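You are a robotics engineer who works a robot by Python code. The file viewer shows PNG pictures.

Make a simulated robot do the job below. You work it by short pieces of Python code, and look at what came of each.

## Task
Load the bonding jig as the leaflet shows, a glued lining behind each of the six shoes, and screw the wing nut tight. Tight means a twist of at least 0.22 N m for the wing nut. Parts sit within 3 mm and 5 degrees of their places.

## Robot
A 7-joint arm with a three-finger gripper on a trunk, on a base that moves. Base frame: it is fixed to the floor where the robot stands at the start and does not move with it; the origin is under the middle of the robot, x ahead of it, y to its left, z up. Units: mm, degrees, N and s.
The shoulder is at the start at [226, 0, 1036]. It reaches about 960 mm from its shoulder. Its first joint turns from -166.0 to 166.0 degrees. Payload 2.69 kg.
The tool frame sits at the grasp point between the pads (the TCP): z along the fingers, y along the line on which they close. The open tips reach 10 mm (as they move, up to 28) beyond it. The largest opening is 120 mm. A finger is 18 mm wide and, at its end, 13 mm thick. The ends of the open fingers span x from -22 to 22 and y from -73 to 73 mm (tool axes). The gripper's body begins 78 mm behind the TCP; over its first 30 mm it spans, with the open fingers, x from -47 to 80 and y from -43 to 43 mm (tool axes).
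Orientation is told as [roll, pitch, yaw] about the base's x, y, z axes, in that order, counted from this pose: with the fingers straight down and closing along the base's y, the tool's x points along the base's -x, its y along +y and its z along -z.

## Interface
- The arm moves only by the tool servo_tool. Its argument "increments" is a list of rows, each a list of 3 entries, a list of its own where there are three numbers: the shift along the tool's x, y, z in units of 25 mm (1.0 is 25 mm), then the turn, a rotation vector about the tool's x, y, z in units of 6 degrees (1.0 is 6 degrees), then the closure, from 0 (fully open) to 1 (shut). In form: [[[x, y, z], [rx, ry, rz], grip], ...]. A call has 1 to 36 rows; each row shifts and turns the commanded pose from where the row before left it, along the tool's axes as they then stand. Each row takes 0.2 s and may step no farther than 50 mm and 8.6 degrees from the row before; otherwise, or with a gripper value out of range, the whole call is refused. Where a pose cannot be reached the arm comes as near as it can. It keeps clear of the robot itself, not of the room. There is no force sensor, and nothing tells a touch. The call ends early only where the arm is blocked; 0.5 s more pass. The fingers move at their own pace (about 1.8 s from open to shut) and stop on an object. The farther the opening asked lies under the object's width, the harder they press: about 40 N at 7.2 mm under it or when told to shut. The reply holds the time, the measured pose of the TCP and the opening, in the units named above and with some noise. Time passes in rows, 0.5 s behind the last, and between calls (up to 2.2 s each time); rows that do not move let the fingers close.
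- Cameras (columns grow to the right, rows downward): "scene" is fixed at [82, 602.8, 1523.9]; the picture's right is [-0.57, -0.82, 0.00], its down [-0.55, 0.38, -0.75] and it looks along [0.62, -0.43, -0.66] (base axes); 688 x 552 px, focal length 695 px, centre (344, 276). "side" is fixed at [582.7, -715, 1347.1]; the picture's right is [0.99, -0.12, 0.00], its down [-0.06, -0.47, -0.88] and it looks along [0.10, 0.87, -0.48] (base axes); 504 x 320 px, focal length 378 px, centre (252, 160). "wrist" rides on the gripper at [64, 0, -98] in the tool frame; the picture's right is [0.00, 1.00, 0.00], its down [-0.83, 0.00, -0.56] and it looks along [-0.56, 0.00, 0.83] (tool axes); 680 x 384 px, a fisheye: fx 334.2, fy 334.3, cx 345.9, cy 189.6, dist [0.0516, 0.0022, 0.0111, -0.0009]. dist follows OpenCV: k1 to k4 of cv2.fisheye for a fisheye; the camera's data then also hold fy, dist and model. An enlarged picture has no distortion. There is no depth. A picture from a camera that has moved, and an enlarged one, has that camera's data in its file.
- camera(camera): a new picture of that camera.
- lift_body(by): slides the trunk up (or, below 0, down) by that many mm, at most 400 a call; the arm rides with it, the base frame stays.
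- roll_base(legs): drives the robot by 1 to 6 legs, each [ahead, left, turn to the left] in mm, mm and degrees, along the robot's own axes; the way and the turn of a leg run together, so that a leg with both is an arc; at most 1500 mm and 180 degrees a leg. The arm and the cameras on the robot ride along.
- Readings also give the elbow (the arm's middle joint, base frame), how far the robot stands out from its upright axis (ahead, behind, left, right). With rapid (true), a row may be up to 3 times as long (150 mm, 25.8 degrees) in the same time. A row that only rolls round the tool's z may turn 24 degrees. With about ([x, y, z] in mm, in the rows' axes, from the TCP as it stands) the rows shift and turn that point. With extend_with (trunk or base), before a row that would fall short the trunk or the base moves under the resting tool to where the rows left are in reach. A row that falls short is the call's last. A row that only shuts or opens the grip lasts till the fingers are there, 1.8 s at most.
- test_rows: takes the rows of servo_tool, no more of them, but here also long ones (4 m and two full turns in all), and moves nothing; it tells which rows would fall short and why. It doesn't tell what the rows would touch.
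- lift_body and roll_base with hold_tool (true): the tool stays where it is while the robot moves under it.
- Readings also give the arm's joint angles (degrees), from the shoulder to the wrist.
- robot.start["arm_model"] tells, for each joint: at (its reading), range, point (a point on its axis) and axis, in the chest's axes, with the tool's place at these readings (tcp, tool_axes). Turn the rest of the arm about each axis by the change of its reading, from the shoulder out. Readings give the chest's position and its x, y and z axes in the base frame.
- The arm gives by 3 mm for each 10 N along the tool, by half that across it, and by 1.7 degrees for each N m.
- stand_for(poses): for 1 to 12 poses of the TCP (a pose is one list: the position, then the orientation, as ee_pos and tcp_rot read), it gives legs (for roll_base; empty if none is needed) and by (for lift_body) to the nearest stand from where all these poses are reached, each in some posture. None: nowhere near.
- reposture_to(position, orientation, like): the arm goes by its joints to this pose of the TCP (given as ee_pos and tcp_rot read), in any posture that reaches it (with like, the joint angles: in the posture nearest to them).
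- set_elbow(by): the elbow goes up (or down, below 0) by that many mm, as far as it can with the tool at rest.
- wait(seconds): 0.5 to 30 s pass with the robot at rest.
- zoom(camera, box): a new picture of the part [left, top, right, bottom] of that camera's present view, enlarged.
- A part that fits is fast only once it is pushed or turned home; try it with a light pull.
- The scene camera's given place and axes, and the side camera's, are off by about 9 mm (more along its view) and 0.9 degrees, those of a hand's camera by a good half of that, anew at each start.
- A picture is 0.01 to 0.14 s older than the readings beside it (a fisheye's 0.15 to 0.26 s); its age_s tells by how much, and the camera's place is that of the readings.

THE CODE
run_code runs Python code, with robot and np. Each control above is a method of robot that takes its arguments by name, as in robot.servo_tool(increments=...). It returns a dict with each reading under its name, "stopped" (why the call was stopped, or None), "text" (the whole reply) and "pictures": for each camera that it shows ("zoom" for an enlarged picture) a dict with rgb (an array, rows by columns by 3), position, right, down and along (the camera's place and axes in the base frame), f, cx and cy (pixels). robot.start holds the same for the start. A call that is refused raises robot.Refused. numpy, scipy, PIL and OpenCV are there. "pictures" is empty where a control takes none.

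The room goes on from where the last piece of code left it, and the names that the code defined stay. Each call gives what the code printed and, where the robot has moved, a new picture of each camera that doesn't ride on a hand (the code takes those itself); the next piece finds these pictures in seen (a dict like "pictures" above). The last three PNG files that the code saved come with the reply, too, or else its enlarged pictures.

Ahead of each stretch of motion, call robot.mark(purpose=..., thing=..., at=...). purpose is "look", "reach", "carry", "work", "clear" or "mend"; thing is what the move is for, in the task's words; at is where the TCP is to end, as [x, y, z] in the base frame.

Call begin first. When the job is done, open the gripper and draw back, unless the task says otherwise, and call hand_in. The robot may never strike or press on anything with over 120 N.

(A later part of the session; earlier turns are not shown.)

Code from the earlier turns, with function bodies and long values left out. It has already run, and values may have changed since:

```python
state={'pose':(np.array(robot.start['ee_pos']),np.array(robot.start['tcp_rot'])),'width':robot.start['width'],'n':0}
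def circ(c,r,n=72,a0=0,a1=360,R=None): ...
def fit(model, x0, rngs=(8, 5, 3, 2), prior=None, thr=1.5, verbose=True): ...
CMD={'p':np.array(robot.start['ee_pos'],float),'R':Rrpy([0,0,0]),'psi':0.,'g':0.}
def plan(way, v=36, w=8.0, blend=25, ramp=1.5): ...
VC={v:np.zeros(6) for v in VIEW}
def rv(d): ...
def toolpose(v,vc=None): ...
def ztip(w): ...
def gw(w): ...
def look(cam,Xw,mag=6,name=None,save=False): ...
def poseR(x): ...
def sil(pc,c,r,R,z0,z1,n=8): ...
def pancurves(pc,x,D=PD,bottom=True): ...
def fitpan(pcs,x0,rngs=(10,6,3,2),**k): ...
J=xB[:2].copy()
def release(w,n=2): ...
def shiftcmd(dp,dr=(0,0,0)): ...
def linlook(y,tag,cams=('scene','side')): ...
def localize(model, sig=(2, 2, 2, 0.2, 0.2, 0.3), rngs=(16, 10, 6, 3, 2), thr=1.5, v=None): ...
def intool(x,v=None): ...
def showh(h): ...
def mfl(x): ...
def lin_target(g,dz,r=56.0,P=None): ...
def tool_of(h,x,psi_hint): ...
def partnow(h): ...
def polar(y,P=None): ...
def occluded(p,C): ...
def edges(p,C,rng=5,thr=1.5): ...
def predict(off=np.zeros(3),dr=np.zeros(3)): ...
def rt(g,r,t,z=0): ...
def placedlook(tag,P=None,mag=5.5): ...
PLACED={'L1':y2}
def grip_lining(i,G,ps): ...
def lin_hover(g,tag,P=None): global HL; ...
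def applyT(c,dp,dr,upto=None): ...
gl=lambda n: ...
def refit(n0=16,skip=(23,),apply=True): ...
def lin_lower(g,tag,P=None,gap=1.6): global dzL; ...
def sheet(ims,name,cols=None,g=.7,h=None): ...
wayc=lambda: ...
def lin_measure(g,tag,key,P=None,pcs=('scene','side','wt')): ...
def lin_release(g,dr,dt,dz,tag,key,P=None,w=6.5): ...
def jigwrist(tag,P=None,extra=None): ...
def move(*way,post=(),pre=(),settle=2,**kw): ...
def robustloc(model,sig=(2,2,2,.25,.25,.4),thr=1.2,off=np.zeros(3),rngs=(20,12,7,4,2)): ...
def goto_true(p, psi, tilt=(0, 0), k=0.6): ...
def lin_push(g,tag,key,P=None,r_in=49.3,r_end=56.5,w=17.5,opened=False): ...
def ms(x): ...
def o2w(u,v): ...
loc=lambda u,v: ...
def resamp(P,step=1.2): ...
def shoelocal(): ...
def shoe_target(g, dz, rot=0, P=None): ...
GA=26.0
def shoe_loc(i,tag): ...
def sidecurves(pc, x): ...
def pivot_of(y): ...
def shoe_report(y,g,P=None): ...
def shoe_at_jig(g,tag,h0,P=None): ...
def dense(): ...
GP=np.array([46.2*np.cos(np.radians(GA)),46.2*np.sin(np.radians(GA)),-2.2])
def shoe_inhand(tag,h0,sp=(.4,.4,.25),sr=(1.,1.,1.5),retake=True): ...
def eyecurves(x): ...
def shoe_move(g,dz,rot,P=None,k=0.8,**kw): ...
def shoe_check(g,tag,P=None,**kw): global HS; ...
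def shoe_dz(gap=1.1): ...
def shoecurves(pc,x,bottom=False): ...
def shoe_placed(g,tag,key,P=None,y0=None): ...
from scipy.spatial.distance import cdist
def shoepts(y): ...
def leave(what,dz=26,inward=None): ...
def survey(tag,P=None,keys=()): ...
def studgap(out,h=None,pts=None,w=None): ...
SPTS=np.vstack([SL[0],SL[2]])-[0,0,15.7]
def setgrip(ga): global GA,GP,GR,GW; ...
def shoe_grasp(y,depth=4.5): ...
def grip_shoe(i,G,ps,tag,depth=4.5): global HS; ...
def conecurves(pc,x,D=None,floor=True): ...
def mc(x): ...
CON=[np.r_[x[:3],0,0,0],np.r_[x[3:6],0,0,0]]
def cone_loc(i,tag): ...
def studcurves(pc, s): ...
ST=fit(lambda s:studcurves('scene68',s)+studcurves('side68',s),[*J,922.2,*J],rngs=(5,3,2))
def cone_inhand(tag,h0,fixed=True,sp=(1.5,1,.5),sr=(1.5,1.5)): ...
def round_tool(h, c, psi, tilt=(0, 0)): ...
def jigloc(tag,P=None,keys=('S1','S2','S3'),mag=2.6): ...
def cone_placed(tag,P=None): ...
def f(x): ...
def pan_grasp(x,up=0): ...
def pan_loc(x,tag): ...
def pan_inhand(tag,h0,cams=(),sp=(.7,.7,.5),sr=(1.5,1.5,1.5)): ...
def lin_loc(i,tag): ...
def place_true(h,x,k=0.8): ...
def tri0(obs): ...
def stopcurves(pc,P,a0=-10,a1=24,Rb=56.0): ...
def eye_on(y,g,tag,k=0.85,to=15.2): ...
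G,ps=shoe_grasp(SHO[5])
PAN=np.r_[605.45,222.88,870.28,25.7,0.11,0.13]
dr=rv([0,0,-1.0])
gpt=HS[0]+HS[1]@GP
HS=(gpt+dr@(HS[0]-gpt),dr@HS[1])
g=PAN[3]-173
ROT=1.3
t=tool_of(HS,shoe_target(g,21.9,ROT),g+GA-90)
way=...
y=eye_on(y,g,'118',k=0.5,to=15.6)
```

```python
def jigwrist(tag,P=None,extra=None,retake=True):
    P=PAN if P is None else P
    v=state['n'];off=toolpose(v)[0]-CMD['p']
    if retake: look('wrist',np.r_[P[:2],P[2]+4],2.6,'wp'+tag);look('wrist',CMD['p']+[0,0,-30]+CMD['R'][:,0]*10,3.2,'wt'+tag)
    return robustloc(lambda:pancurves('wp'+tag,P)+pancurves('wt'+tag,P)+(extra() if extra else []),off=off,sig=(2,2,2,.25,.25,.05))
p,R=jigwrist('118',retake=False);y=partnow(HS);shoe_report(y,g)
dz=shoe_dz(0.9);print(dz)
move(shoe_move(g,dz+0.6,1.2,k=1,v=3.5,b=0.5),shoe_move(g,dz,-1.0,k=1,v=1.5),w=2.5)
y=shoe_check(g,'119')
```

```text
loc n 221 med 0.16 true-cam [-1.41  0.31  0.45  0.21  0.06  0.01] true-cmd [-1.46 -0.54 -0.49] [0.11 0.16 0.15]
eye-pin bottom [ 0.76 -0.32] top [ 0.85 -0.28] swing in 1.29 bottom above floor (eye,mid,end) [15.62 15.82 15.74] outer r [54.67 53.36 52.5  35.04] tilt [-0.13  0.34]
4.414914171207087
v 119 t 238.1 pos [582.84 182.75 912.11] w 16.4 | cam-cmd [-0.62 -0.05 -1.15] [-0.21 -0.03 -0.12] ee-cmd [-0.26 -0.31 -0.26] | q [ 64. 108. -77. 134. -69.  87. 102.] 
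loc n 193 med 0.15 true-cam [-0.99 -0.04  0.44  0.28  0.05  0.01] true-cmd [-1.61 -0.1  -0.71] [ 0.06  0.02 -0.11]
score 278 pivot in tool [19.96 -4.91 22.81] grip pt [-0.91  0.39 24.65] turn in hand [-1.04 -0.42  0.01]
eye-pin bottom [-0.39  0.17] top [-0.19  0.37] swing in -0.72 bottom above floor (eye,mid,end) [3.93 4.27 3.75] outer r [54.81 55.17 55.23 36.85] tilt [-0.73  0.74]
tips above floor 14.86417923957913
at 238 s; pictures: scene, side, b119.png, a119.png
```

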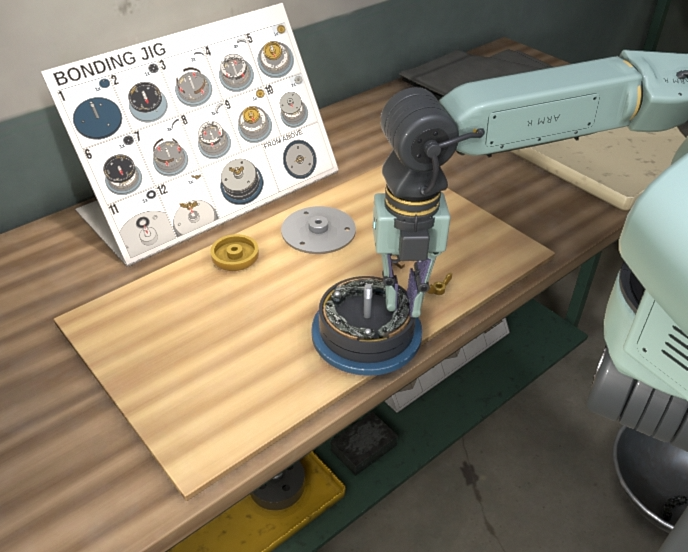

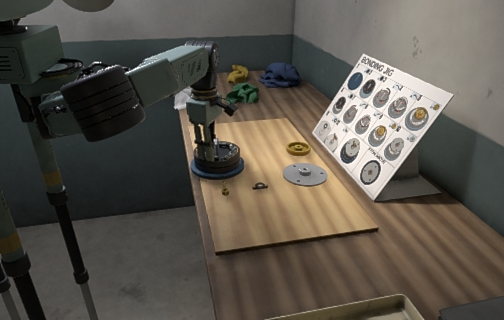

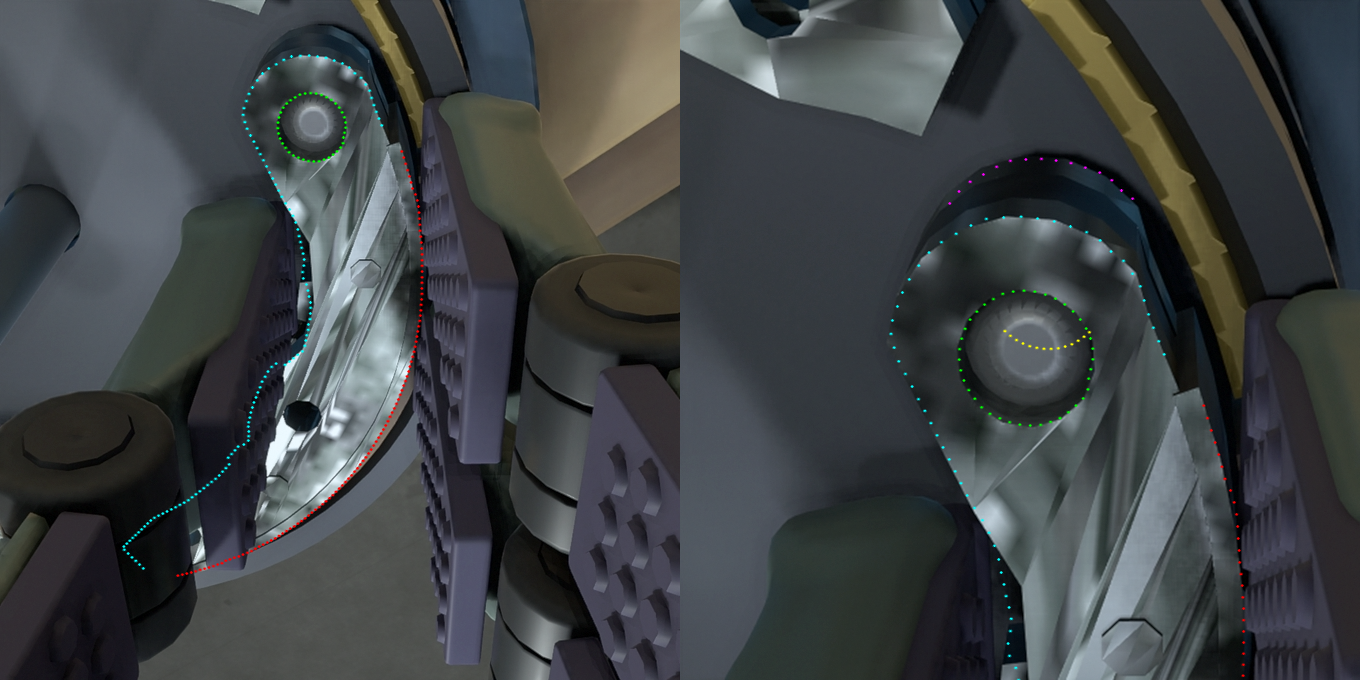

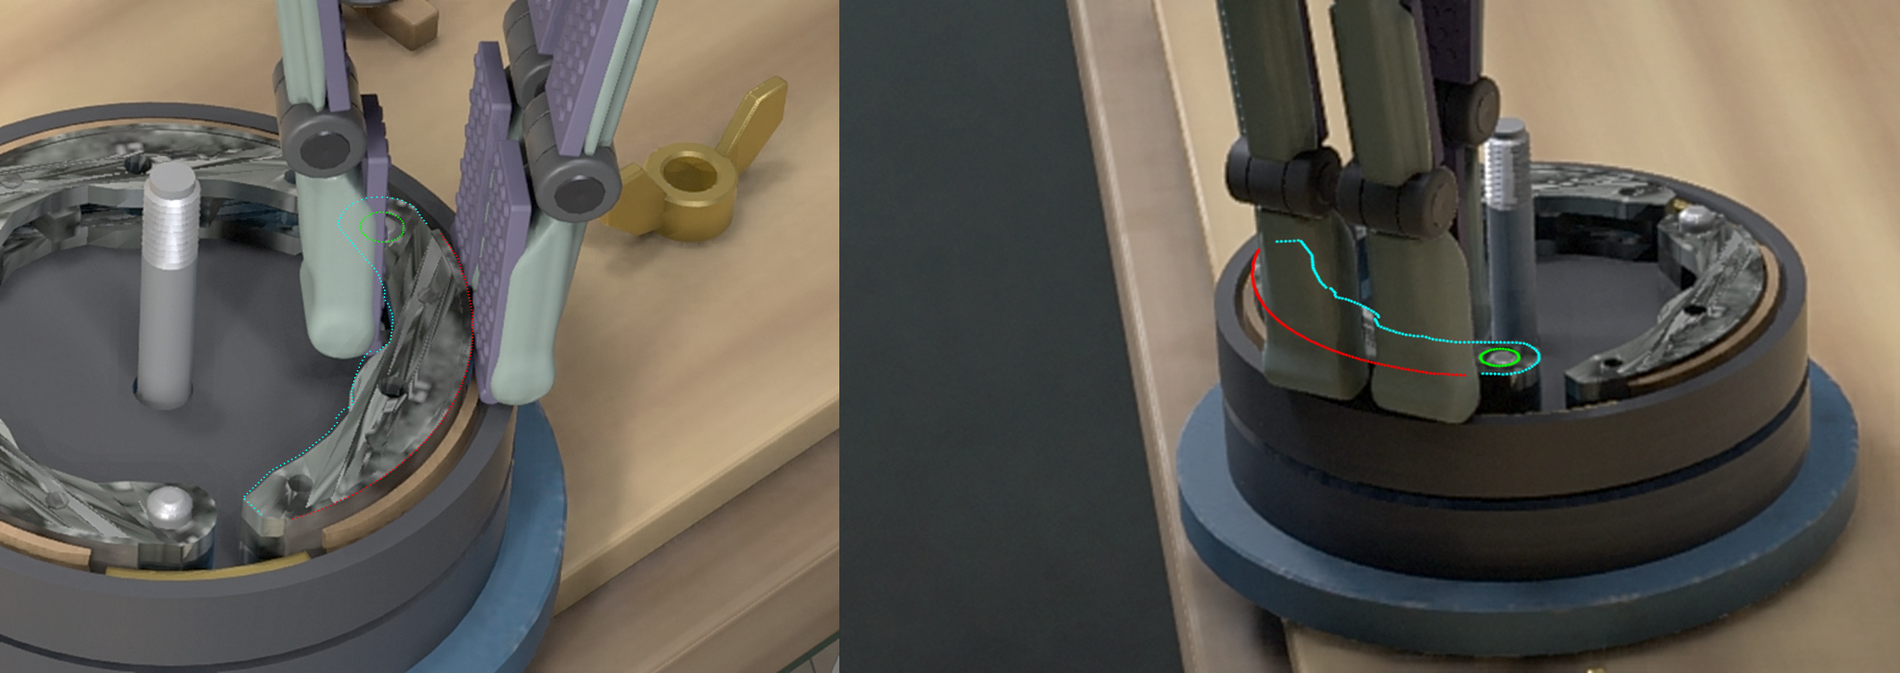

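```python
robot.mark(purpose='clear',thing='sixth shoe',at=list(map(float,CMD['p'])))
release(22.5)
y=shoe_placed(g,'120','S6')
```

```text
v 120 t 238.9 pos [582.84 182.76 912.11] w 22.8 | cam-cmd [-0.62 -0.05 -1.14] [-0.21 -0.03 -0.12] ee-cmd [-0.26 -0.31 -0.26] | q [ 64. 108. -77. 134. -69.  87. 102.] 
loc n 213 med 0.15 true-cam [-0.98  0.04  0.42  0.26  0.04  0.02] true-cmd [-1.6  -0.01 -0.73] [ 0.05  0.01 -0.1 ]
score 224
eye-pin bottom [0.75 0.64] top [0.3  0.06] swing in -1.9 bottom above floor (eye,mid,end) [-0.15 -0.8   0.71] outer r [55.17 55.67 55.67 37.36] tilt [ 2.13 -1.64]
at 239 s; pictures: scene, side, a120.png
```

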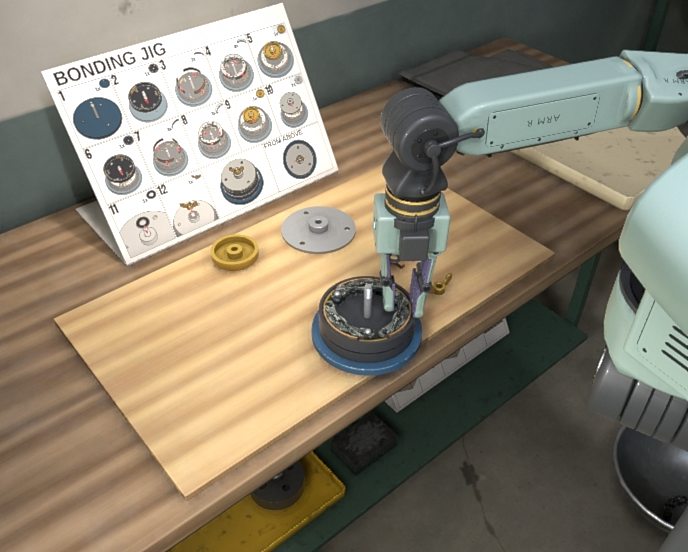

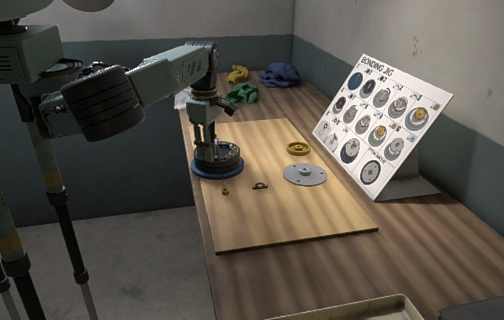

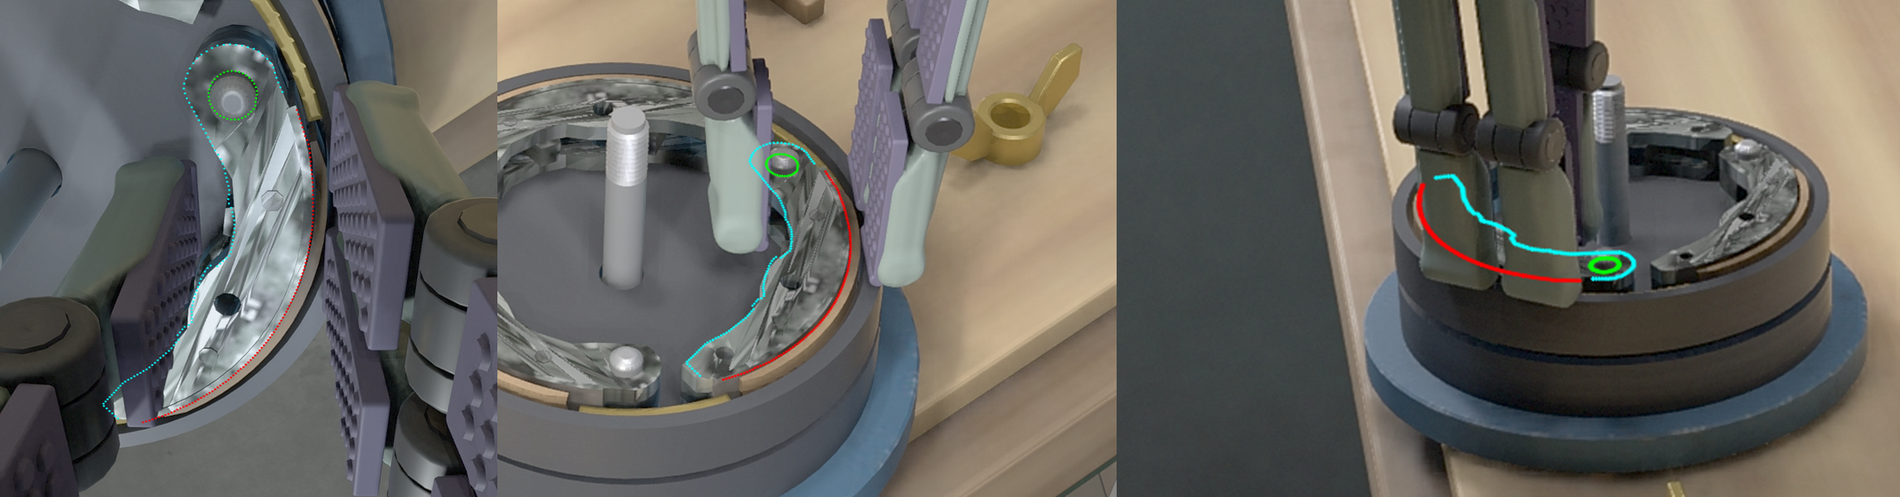

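```python
G=CON[1][:3]+[0,0,ztip(72.6)-4.6];ps=PAN[3]-240+20.5+90;print(ps)
way=[dict(dp=[0,0,24],v=12,b=8),dict(p=[596,176,966],psi=-203,v=24,b=18),dict(p=[730,235,966],psi=-150,g=gw(84),b=40),dict(p=G+[-8,-4,48],psi=ps,tilt=(0,0),b=22),dict(p=G+[0,0,12],v=20,b=4),dict(p=G,v=8)]
out=plan(way);print(len(out),studgap(out));assert studgap(out)>8
robot.mark(purpose='reach',thing='second cone',at=list(map(float,G)))
move(*way,check=True)
p,R=cone_loc(1,'121');print(p-G)
placedlook('121');sheet(['scene121','side121'],'a121.png',h=700)
x=fitpan(['scene121','side121'],PAN,rngs=(3,2))
def studcurves(pc,s,z0=870.3,zfrom=6):
    top=np.array(s[:3]);bot=np.r_[s[3:5],z0];ax=top-bot;L=np.linalg.norm(ax);ax/=L
    R=rv(np.degrees(np.cross([0,0,1],ax)))
    return [(pc,C) for C in [circ(top,4.0,24,R=R)]+sil(pc,bot,5,R,zfrom,L-21,20)]
ST2=fit(lambda s:studcurves('scene121',s)+studcurves('side121',s),ST,rngs=(5,3,2));print(ST)
```

```text
-103.80000000000001
21 14.906607575982225
v 121 t 243.6 pos [853.77 293.79 867.15] w 83.6 | cam-cmd [ 0.1  -2.2  -1.14] [ 0.24  0.01 -0.14] ee-cmd [ 0.14 -2.09 -1.08] | q [ 23.  95. -86.  74. -86.  95. -25.] 
loc n 183 med 0.15 true-cam [-0.39  0.74  0.2  -0.01  0.02  0.  ] true-cmd [-0.29 -1.46 -0.94] [ 0.23  0.03 -0.14]
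[-0.29 -1.46 -0.94]
fit n 411 med 0.34 [605.46 223.05 870.26  25.62   0.13   0.21]
fit n 82 med 0.11 [605.74 222.2  922.25 605.85 222.03]
[605.69 222.25 922.3  605.93 222.06]
at 244 s; pictures: scene, side, b121.png, a121.png
```

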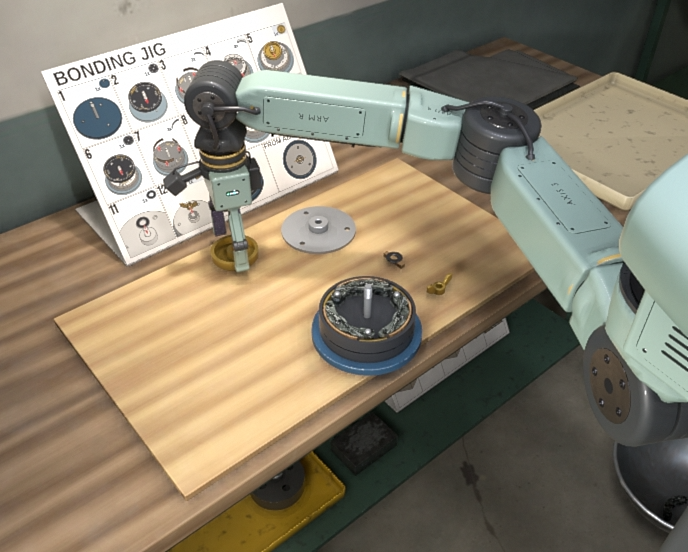

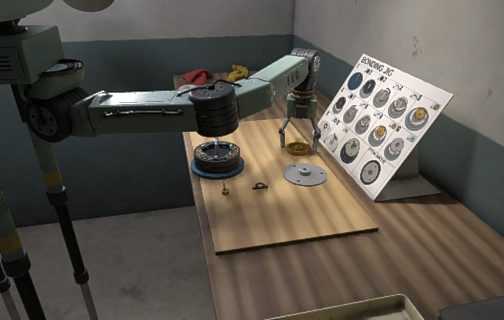

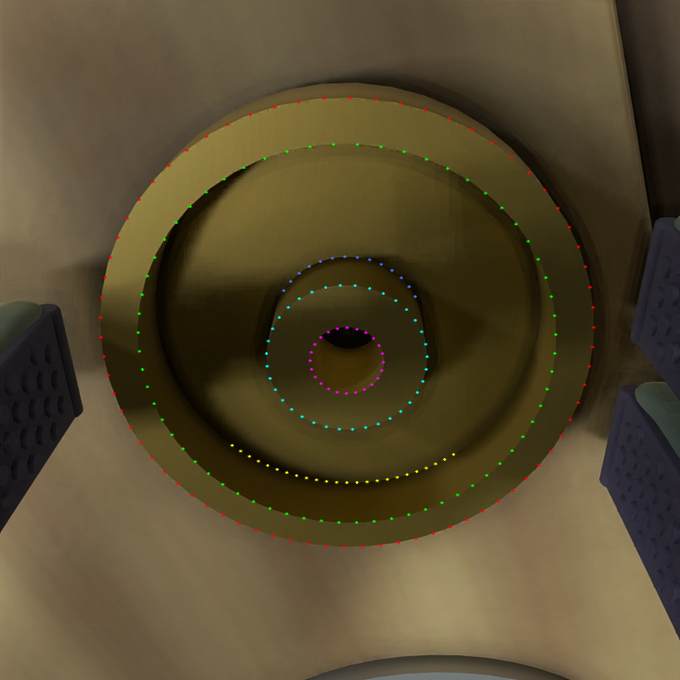

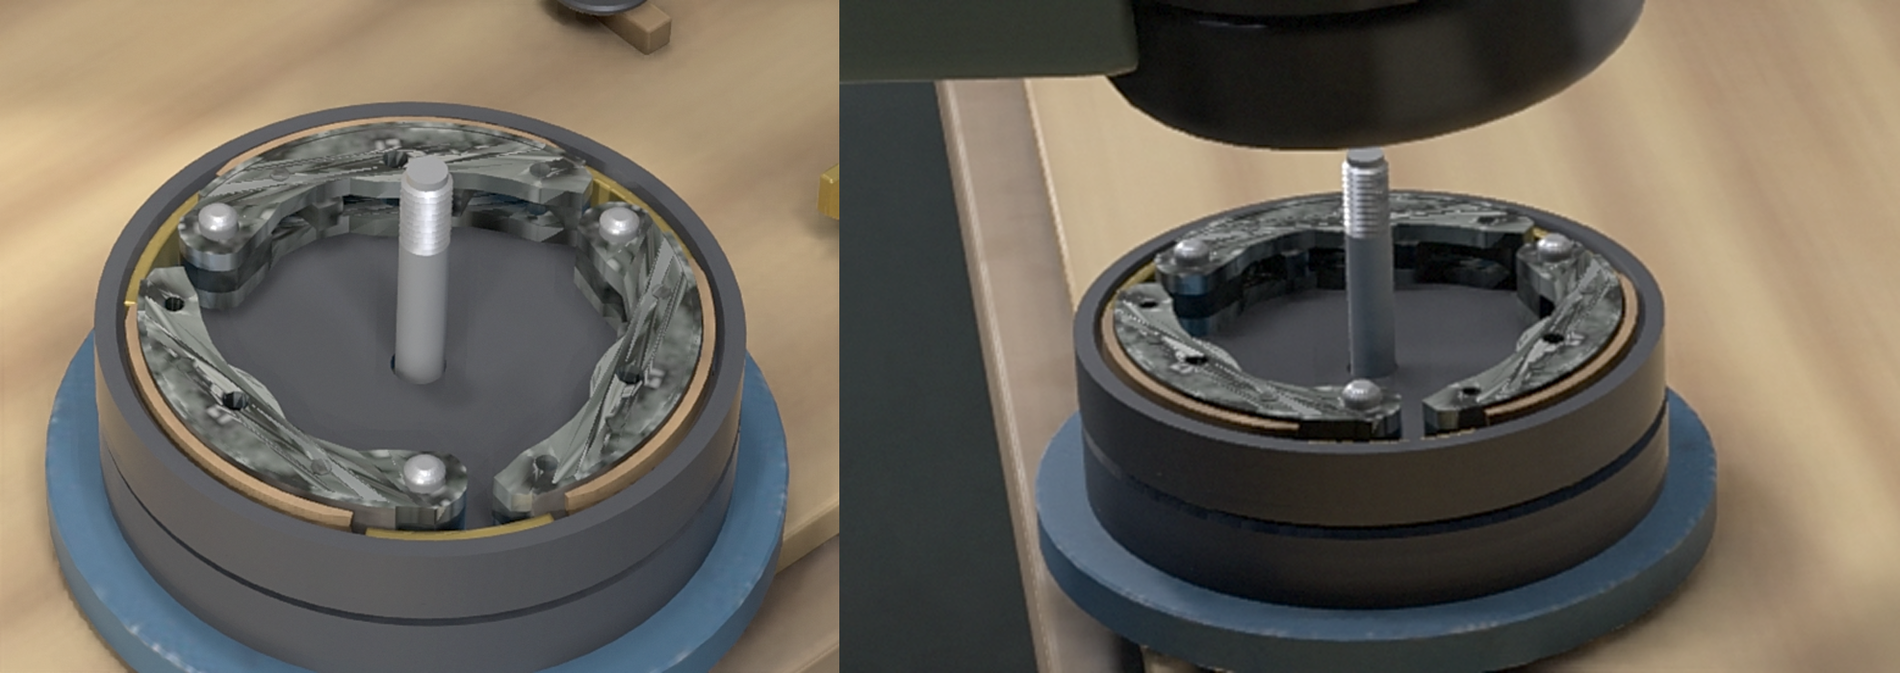

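```python
print({k:v for k,v in state.items() if k not in('pose',)})
PAN=np.r_[605.46,222.95,870.27,25.65,0.11,0.13]
h=intool(CON[1]);HC=(h[0]*[1,0,1],h[1])
move(pre=[gw(62)]*2);assert 69<state['width']<75
VC[state['n']]=VC[121].copy()
y,HC=cone_inhand('122',HC,fixed=False);print(y-CON[1])
t=round_tool(HC,[*ST2[:2],ST2[2]+15.7+3.3],ps);t['p']=t['p']+[0.8,0.5,0.4];print(t)
way=[dict(dp=[0,0,25],v=14,b=15),dict(p=[735,262,970],b=40),dict(p=t['p']+[9,3,9],psi=ps,tilt=t['tilt'],b=8),dict(p=t['p'],v=6)]
robot.mark(purpose='carry',thing='second cone',at=[float(J[0]),float(J[1]),911.])
move(*way,check=True)
p,R=jigloc('123');y,HC=cone_inhand('123',HC);print('hole-stud',(y[:3]-poseR(y)[:,2]*15.7)-ST2[:3],y)
```

```text
{'width': 83.6, 'n': 121, 'r': {'stopped': None, 'text': "time_s: 243.6\nee_pos: [853.8, 293.9, 867.2]\ntcp_rot: [0.0, 0.1, -104.3]\nwidth: 83.6\njoint angles: [22.8, 94.9, -86.3, 73.7, -86.2, 94.8, -24.8]\nelbow: [603.1, 39.6, 1071.1]\njoints allow a turn about the tool's z of: [200.0, -140.0]\ntrunk travel left (down, up): [-613.0, 0.0]\nrobot x, y, heading: [32.6, 146.3, -0.1]\nstands out: [888.0, 306.0, 306.0, 306.0]\nchest position: [156.9, 145.2, 1035.9]\nchest axes: [[1.0, -0.0028, 0.0], [0.0028, 1.0, 0.0], [0.0, 0.0, 1.0]]", 'time_s': 243.6, 'ee_pos': [853.8, 293.9, 867.2], 'tcp_rot': [0.0, 0.1, -104.3], 'width': 83.6, 'joint angles': [22.8, 94.9, -86.3, 73.7, -86.2, 94.8, -24.8], 'elbow': [603.1, 39.6, 1071.1], "joints allow a turn about the tool's z of": [200.0, -140.0], 'trunk travel left (down, up)': [-613.0, 0.0], 'robot x, y, heading': [32.6, 146.3, -0.1], 'stands out': [888.0, 306.0, 306.0, 306.0], 'chest position': [156.9, 145.2, 1035.9], 'chest axes': [[1.0, -0.0028, 0.0], [0.0028, 1.0, 0.0], [0.0, 0.0, 1.0]], 'pictures': {}}, 'W': {'position': array([869.2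, 355.5, 965.4]), 'right': array([ 0.97, -0.24, -0.  ]), 'down': array([-0.2 , -0.81,  0.55]), 'along': array([-0.13, -0.54, -0.83]), 'f': 334.2, 'cx': 345.9, 'cy': 189.6, 'fy': 334.3, 'dist': array([ 0.05,  0.  ,  0.01, -0.  ]), 'model': 'fisheye', 'age_s': 0.225, 'rgb': array([[[172, 153, 120],
        [173, 154, 121],
        [172, 154, 121],
        ...,
        [146, 149, 143],
        [147, 150, 144],
        [148, 151, 145]],

       [[174, 154, 122],
        [174, 154, 122],
        [173, 153, 121],
        ...,
        [146, 149, 143],
        [146, 150, 144],
        [146, 149, 144]],

       [[174, 154, 122],
        [174, 154, 122],
        [175, 155, 123],
        ...,
        [146, 150, 144],
        [146, 149, 144],
        [146, 150, 145]],

       ...,

       [[ 35,  44,  40],
        [ 47,  56,  53],
        [ 93, 103, 102],
        ...,
        [177, 180, 174],
        [205, 209, 203],
        [216, 221, 216]],

       [[ 36,  44,  41],
        [ 54,  63,  62],
        [ 82,  91,  92],
        ...,
        [205, 208, 203],
        [216, 221, 216],
        [216, 222, 217]],

       [[ 44,  52,  51],
        [ 94, 103, 104],
        [119, 127, 130],
        ...,
        [217, 221, 216],
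        [217, 222, 218],
        [214, 221, 217]]], shape=(384, 680, 3), dtype=uint8), 'cam': 'wrist', 'pose': (array([853.8, 293.9, 867.2]), array([   0. ,    0.1, -104.3])), 'view': 121, 'width': 83.6}}
v 122 t 245.0 pos [853.61 293.82 867.24] w 72.5 | cam-cmd [-0.06 -2.17 -1.05] [ 0.25  0.04 -0.15] ee-cmd [ 0.04 -2.09 -0.98] | q [ 23.  95. -86.  74. -86.  95. -25.] 
fit n 182 med 0.15 [853.88 295.97 848.17   0.07  -0.07]
in tool [ 1.45  0.34 19.27] axis [ 0.14 -0.17]
[ 0.21 -0.02  0.05 -0.01  0.07 -0.07]
{'p': array([605.91, 221.31, 960.92]), 'psi': np.float64(-103.80000000000001), 'tilt': array([0.18, 0.13])}
v 123 t 248.1 pos [605.87 220.4  959.08] w 72.5 | cam-cmd [-0.04 -0.91 -1.84] [-0.05 -0.07 -0.14] ee-cmd [-0.41 -0.31 -1.72] | q [ 54. 103. -70. 126. -67.  98.   0.] 
loc n 140 med 0.13 true-cam [-0.73  0.75  1.71 -0.14  0.13 -0.02] true-cmd [-0.77 -0.16 -0.13] [-0.2   0.06 -0.16]
fit n 340 med 0.42 [605.65 222.24 940.83  -0.39   0.65]
in tool [ 1.2   0.29 19.95] axis [0.47 0.36]
hole-stud [-0.27 -0.07  2.88] [605.65 222.24 940.83  -0.03  -0.39   0.65]
at 248 s; pictures: scene, side, a122.png, b123.png, a123.png
```

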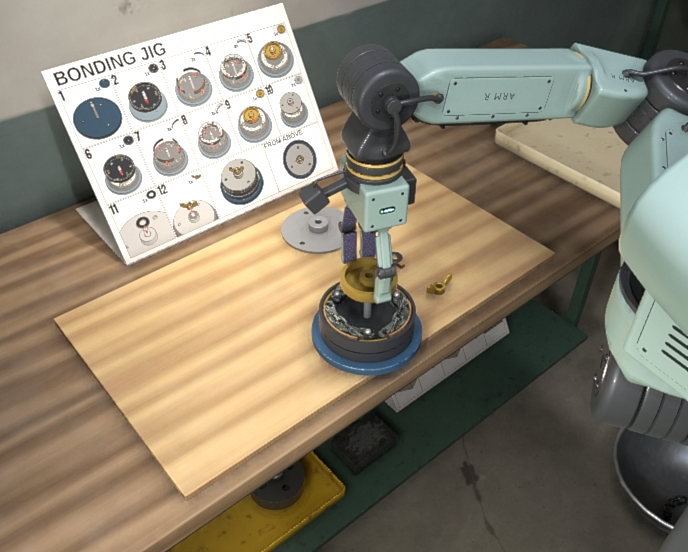

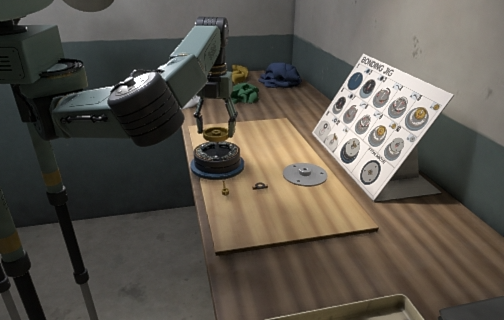

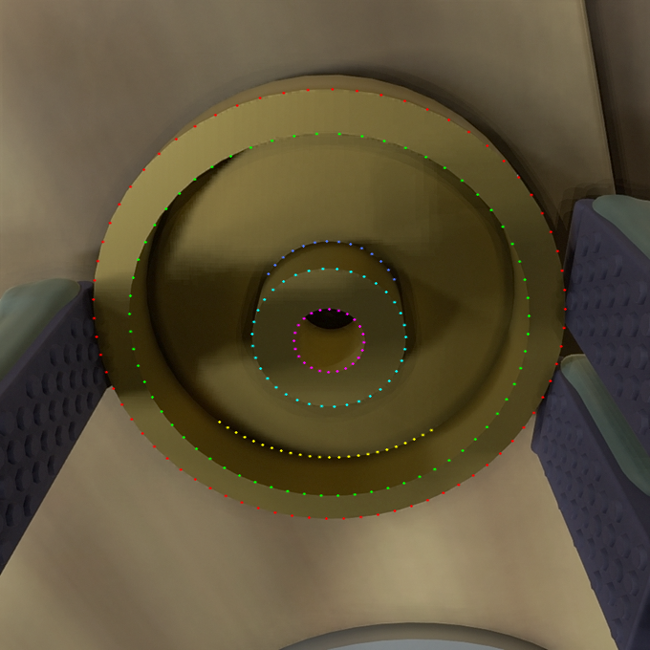

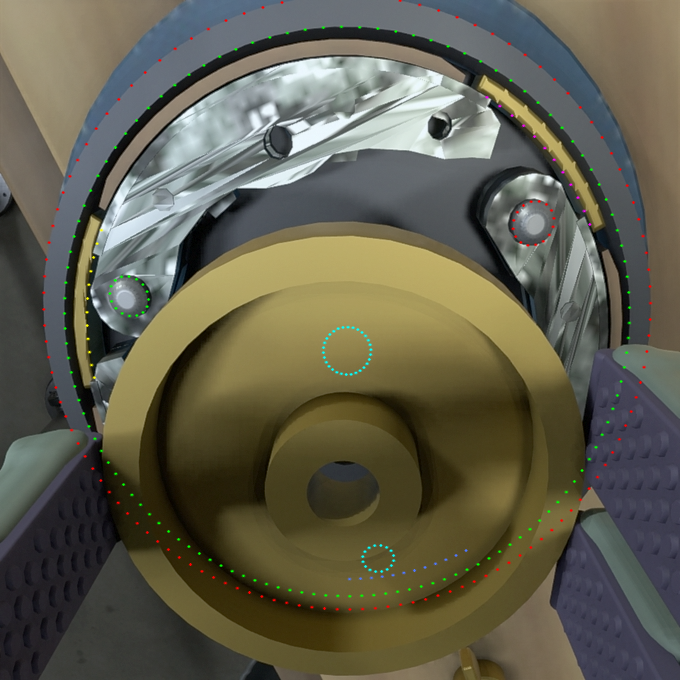

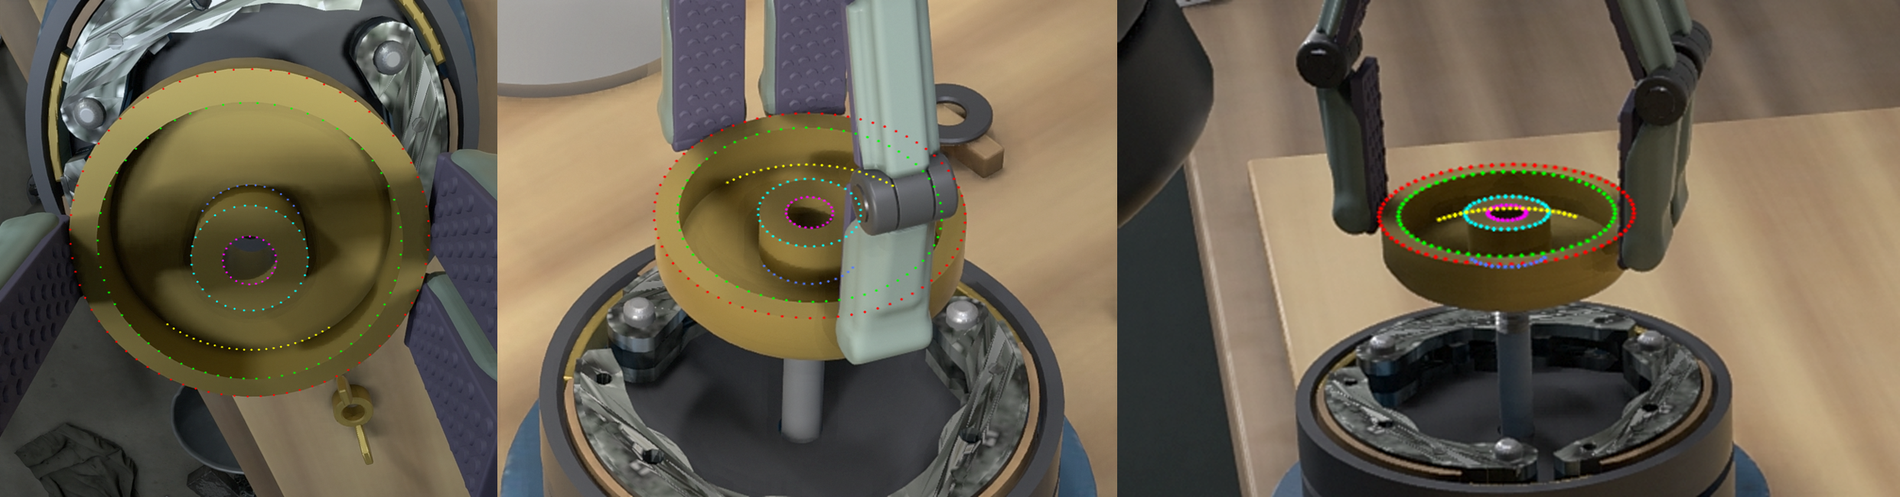

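```python
move(dict(dp=[0.1,0.1,-8],v=2.5,b=.2),dict(dp=[0,0.1,-26],v=5))
p,R=jigloc('124');y,HC=cone_inhand('124',HC);print('hole-stud',(y[:3]-poseR(y)[:,2]*15.7)-ST2[:3],y)
```

```text
v 124 t 250.6 pos [605.34 221.66 925.94] w 72.5 | cam-cmd [-0.67  0.15 -0.98] [-0.03 -0.14 -0.18] ee-cmd [-0.71  0.29  0.28] | q [ 54. 101. -74. 128. -71.  95.   1.] 
loc n 114 med 0.15 true-cam [-0.94 -0.46  0.21  0.04  0.21  0.04] true-cmd [-1.61 -0.31 -0.77] [ 0.02  0.07 -0.15]
fit n 392 med 0.21 [604.99 222.34 907.8    0.37  -0.26]
in tool [ 1.21  0.37 18.35] axis [-0.29 -0.41]
hole-stud [ -0.68   0.24 -30.16] [604.99 222.34 907.8   -0.     0.37  -0.26]
at 251 s; pictures: scene, side, b124.png, a124.png
```

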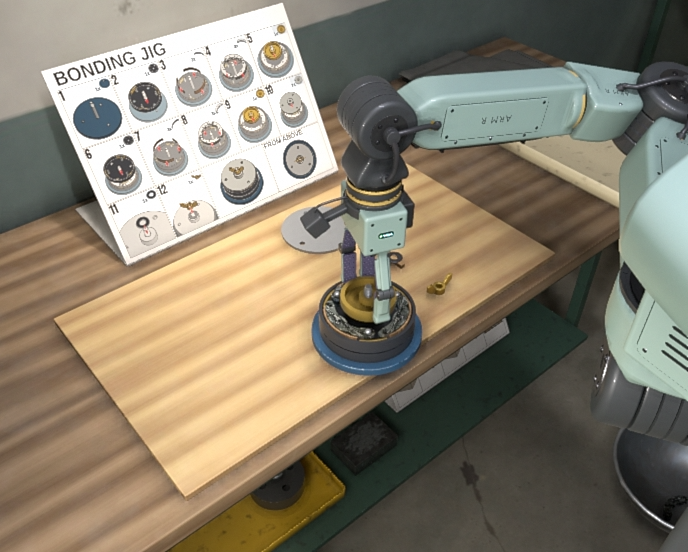

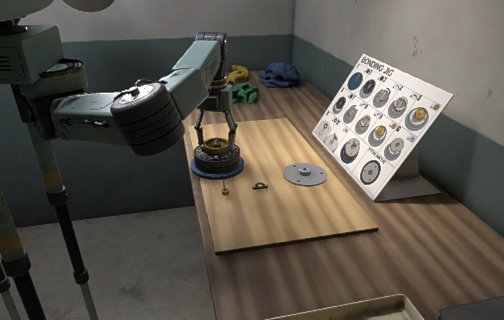

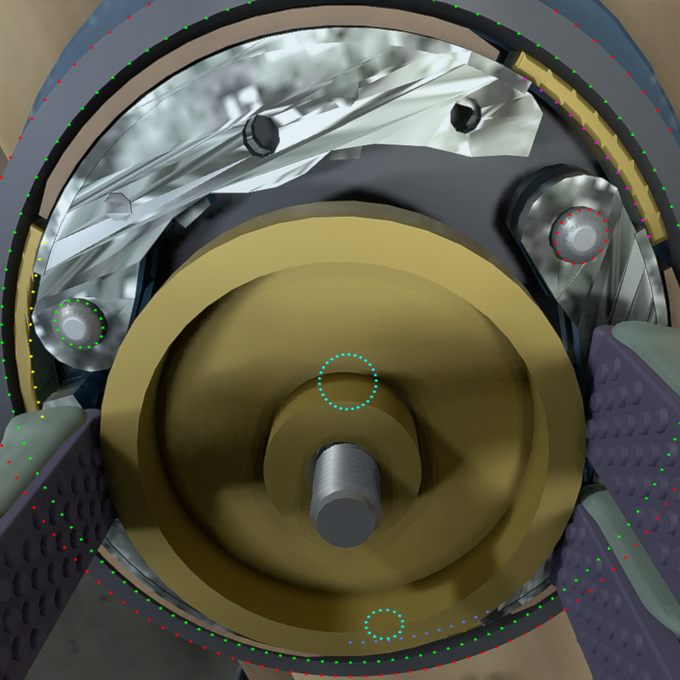

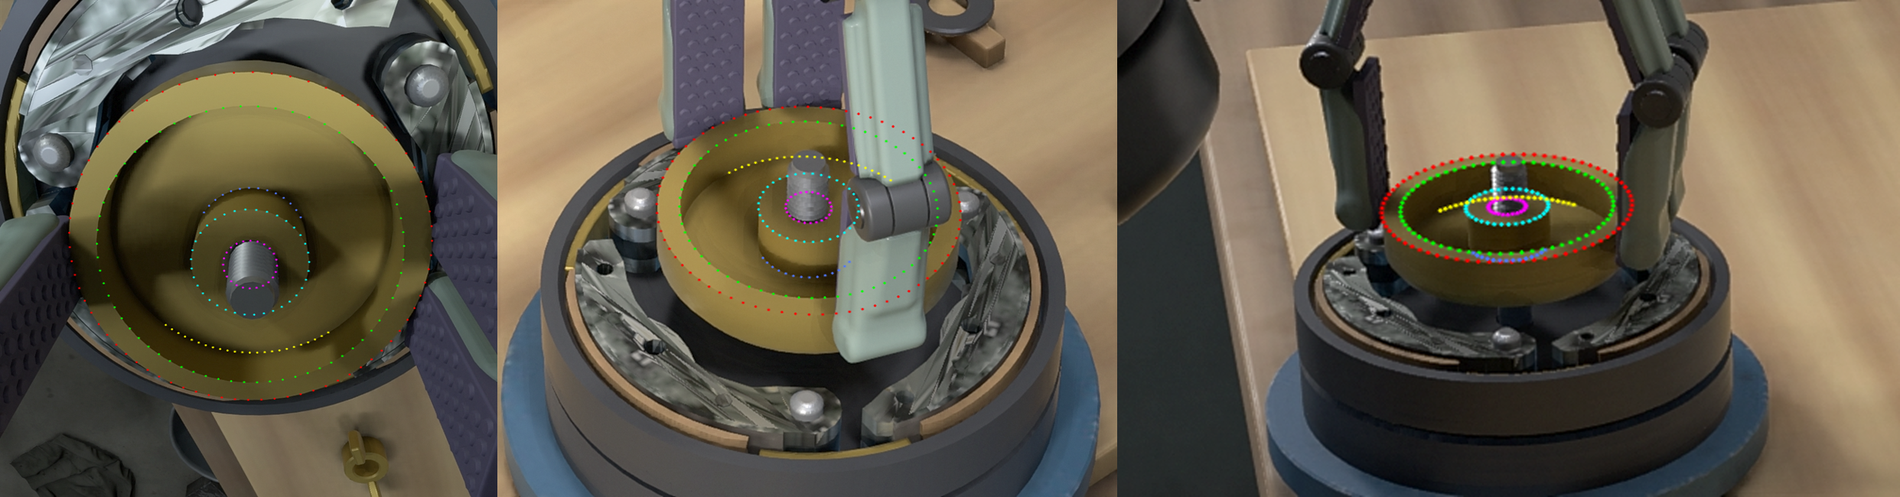

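```python
s_=fit(lambda s:[(pc,circ(s,4.0,24)) for pc in ('scene124','side124','wp124')],ST2[:3],rngs=(6,4,2));print(s_-ST2[:3])
dzz=PAN[2]+15.7+1.0+ztip(72.4)-p[2];print(dzz)
move(dict(dp=[0.6,0.2,-4],v=3,b=.5),dict(dp=[0,0,dzz+4],v=2.5))
p,R=jigloc('125');y,HC=cone_inhand('125',HC);print(y,'tips',p[2]-ztip(72.4)-PAN[2])
```

```text
fit n 42 med 0.27 [605.7  222.35 922.38]
[-0.04  0.15  0.12]
-14.377370651915157
v 125 t 252.7 pos [604.97 221.42 911.75] w 72.5 | cam-cmd [-1.64 -0.29 -0.79] [-0.05 -0.18 -0.22] ee-cmd [-1.11 -0.11 -0.04] | q [ 54. 100. -76. 129. -73.  94.   1.] 
loc n 69 med 0.22 true-cam [-0.35 -0.21  1.19  0.03  0.13  0.28] true-cmd [-1.99 -0.5   0.4 ] [-0.02 -0.04  0.06]
fit n 370 med 0.33 [605.24 222.28 894.46   0.24  -0.23]
in tool [ 1.15  0.39 18.49] axis [-0.16 -0.29]
[605.24 222.28 894.46   0.2    0.24  -0.23] tips 17.873987394981555
at 253 s; pictures: scene, side, b125.png, a125.png
```

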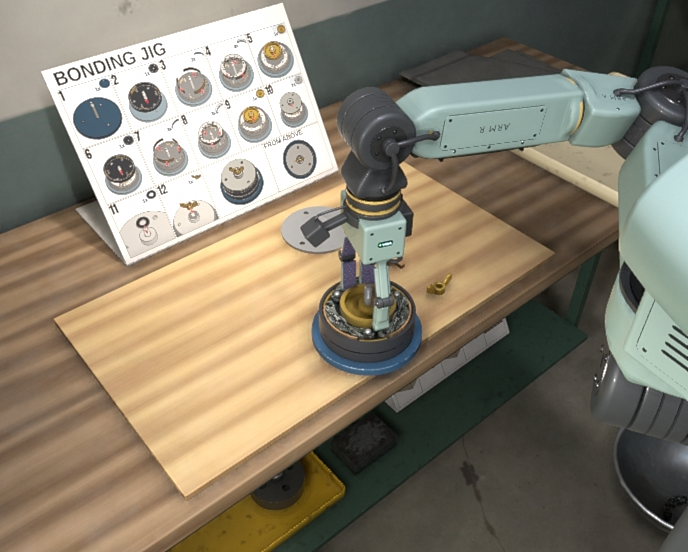

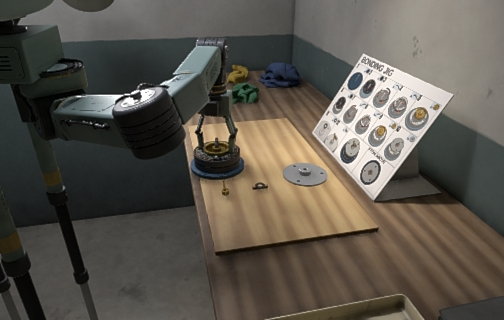

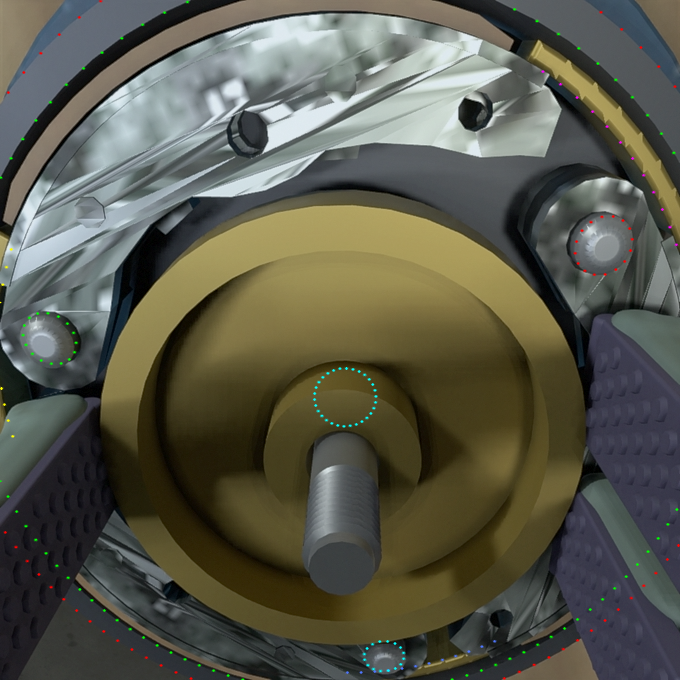

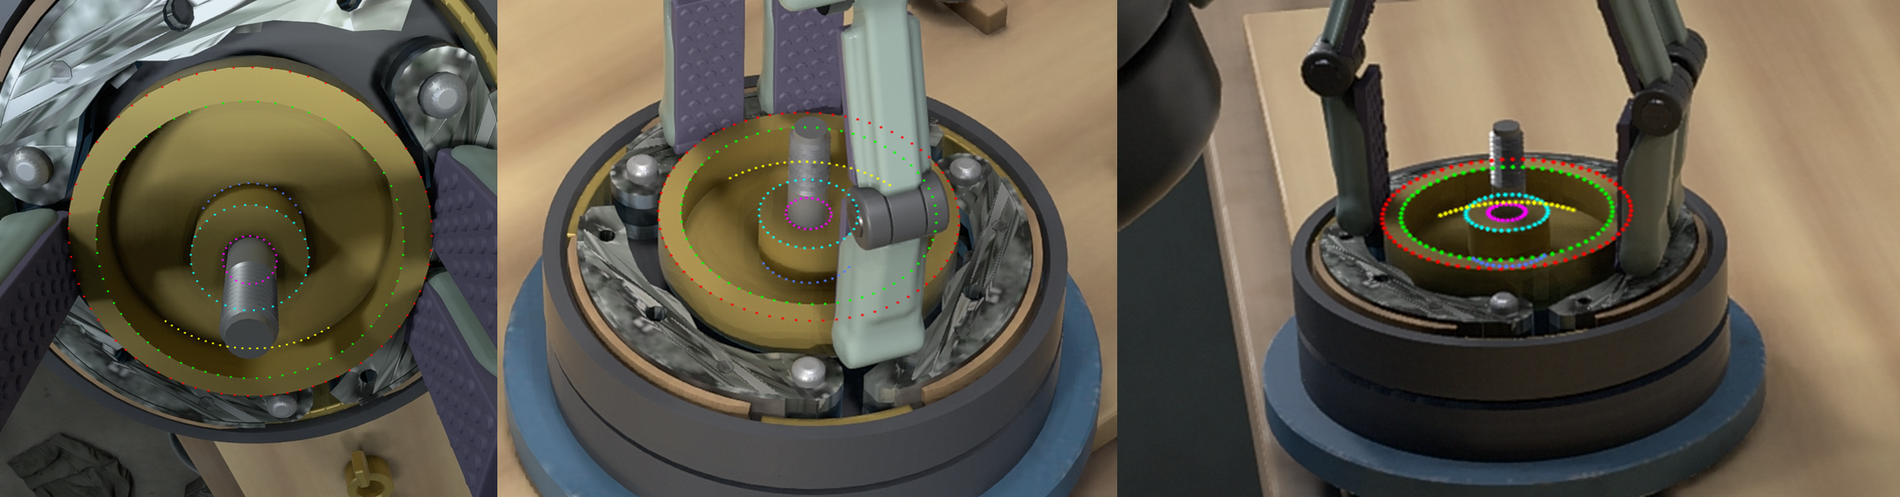

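```python
robot.mark(purpose='clear',thing='second cone',at=list(map(float,CMD['p'])))
release(78)
PLACED['C2']=cone_placed('126')
look('scene',[839.4,153.5,840],5.5,'s126_lid');look('side',[839.4,153.5,840],6,'d126_lid')
sheet(['s126_lid','d126_lid'],'c126.png',h=700)
```

```text
v 126 t 253.5 pos [604.98 221.42 911.85] w 77.8 | cam-cmd [-1.63 -0.28 -0.69] [-0.05 -0.18 -0.22] ee-cmd [-1.11 -0.11  0.06] | q [ 54. 100. -76. 129. -73.  94.   1.] 
loc n 74 med 0.26 true-cam [-0.22 -0.01  1.02 -0.12  0.3  -0.1 ] true-cmd [-1.85 -0.3   0.33] [-0.17  0.12 -0.32]
322 [605.31 222.42 886.4   -0.06   0.22] top above floor 16.130435574722355
at 254 s; pictures: scene, side, b126.png, a126.png, c126.png
```

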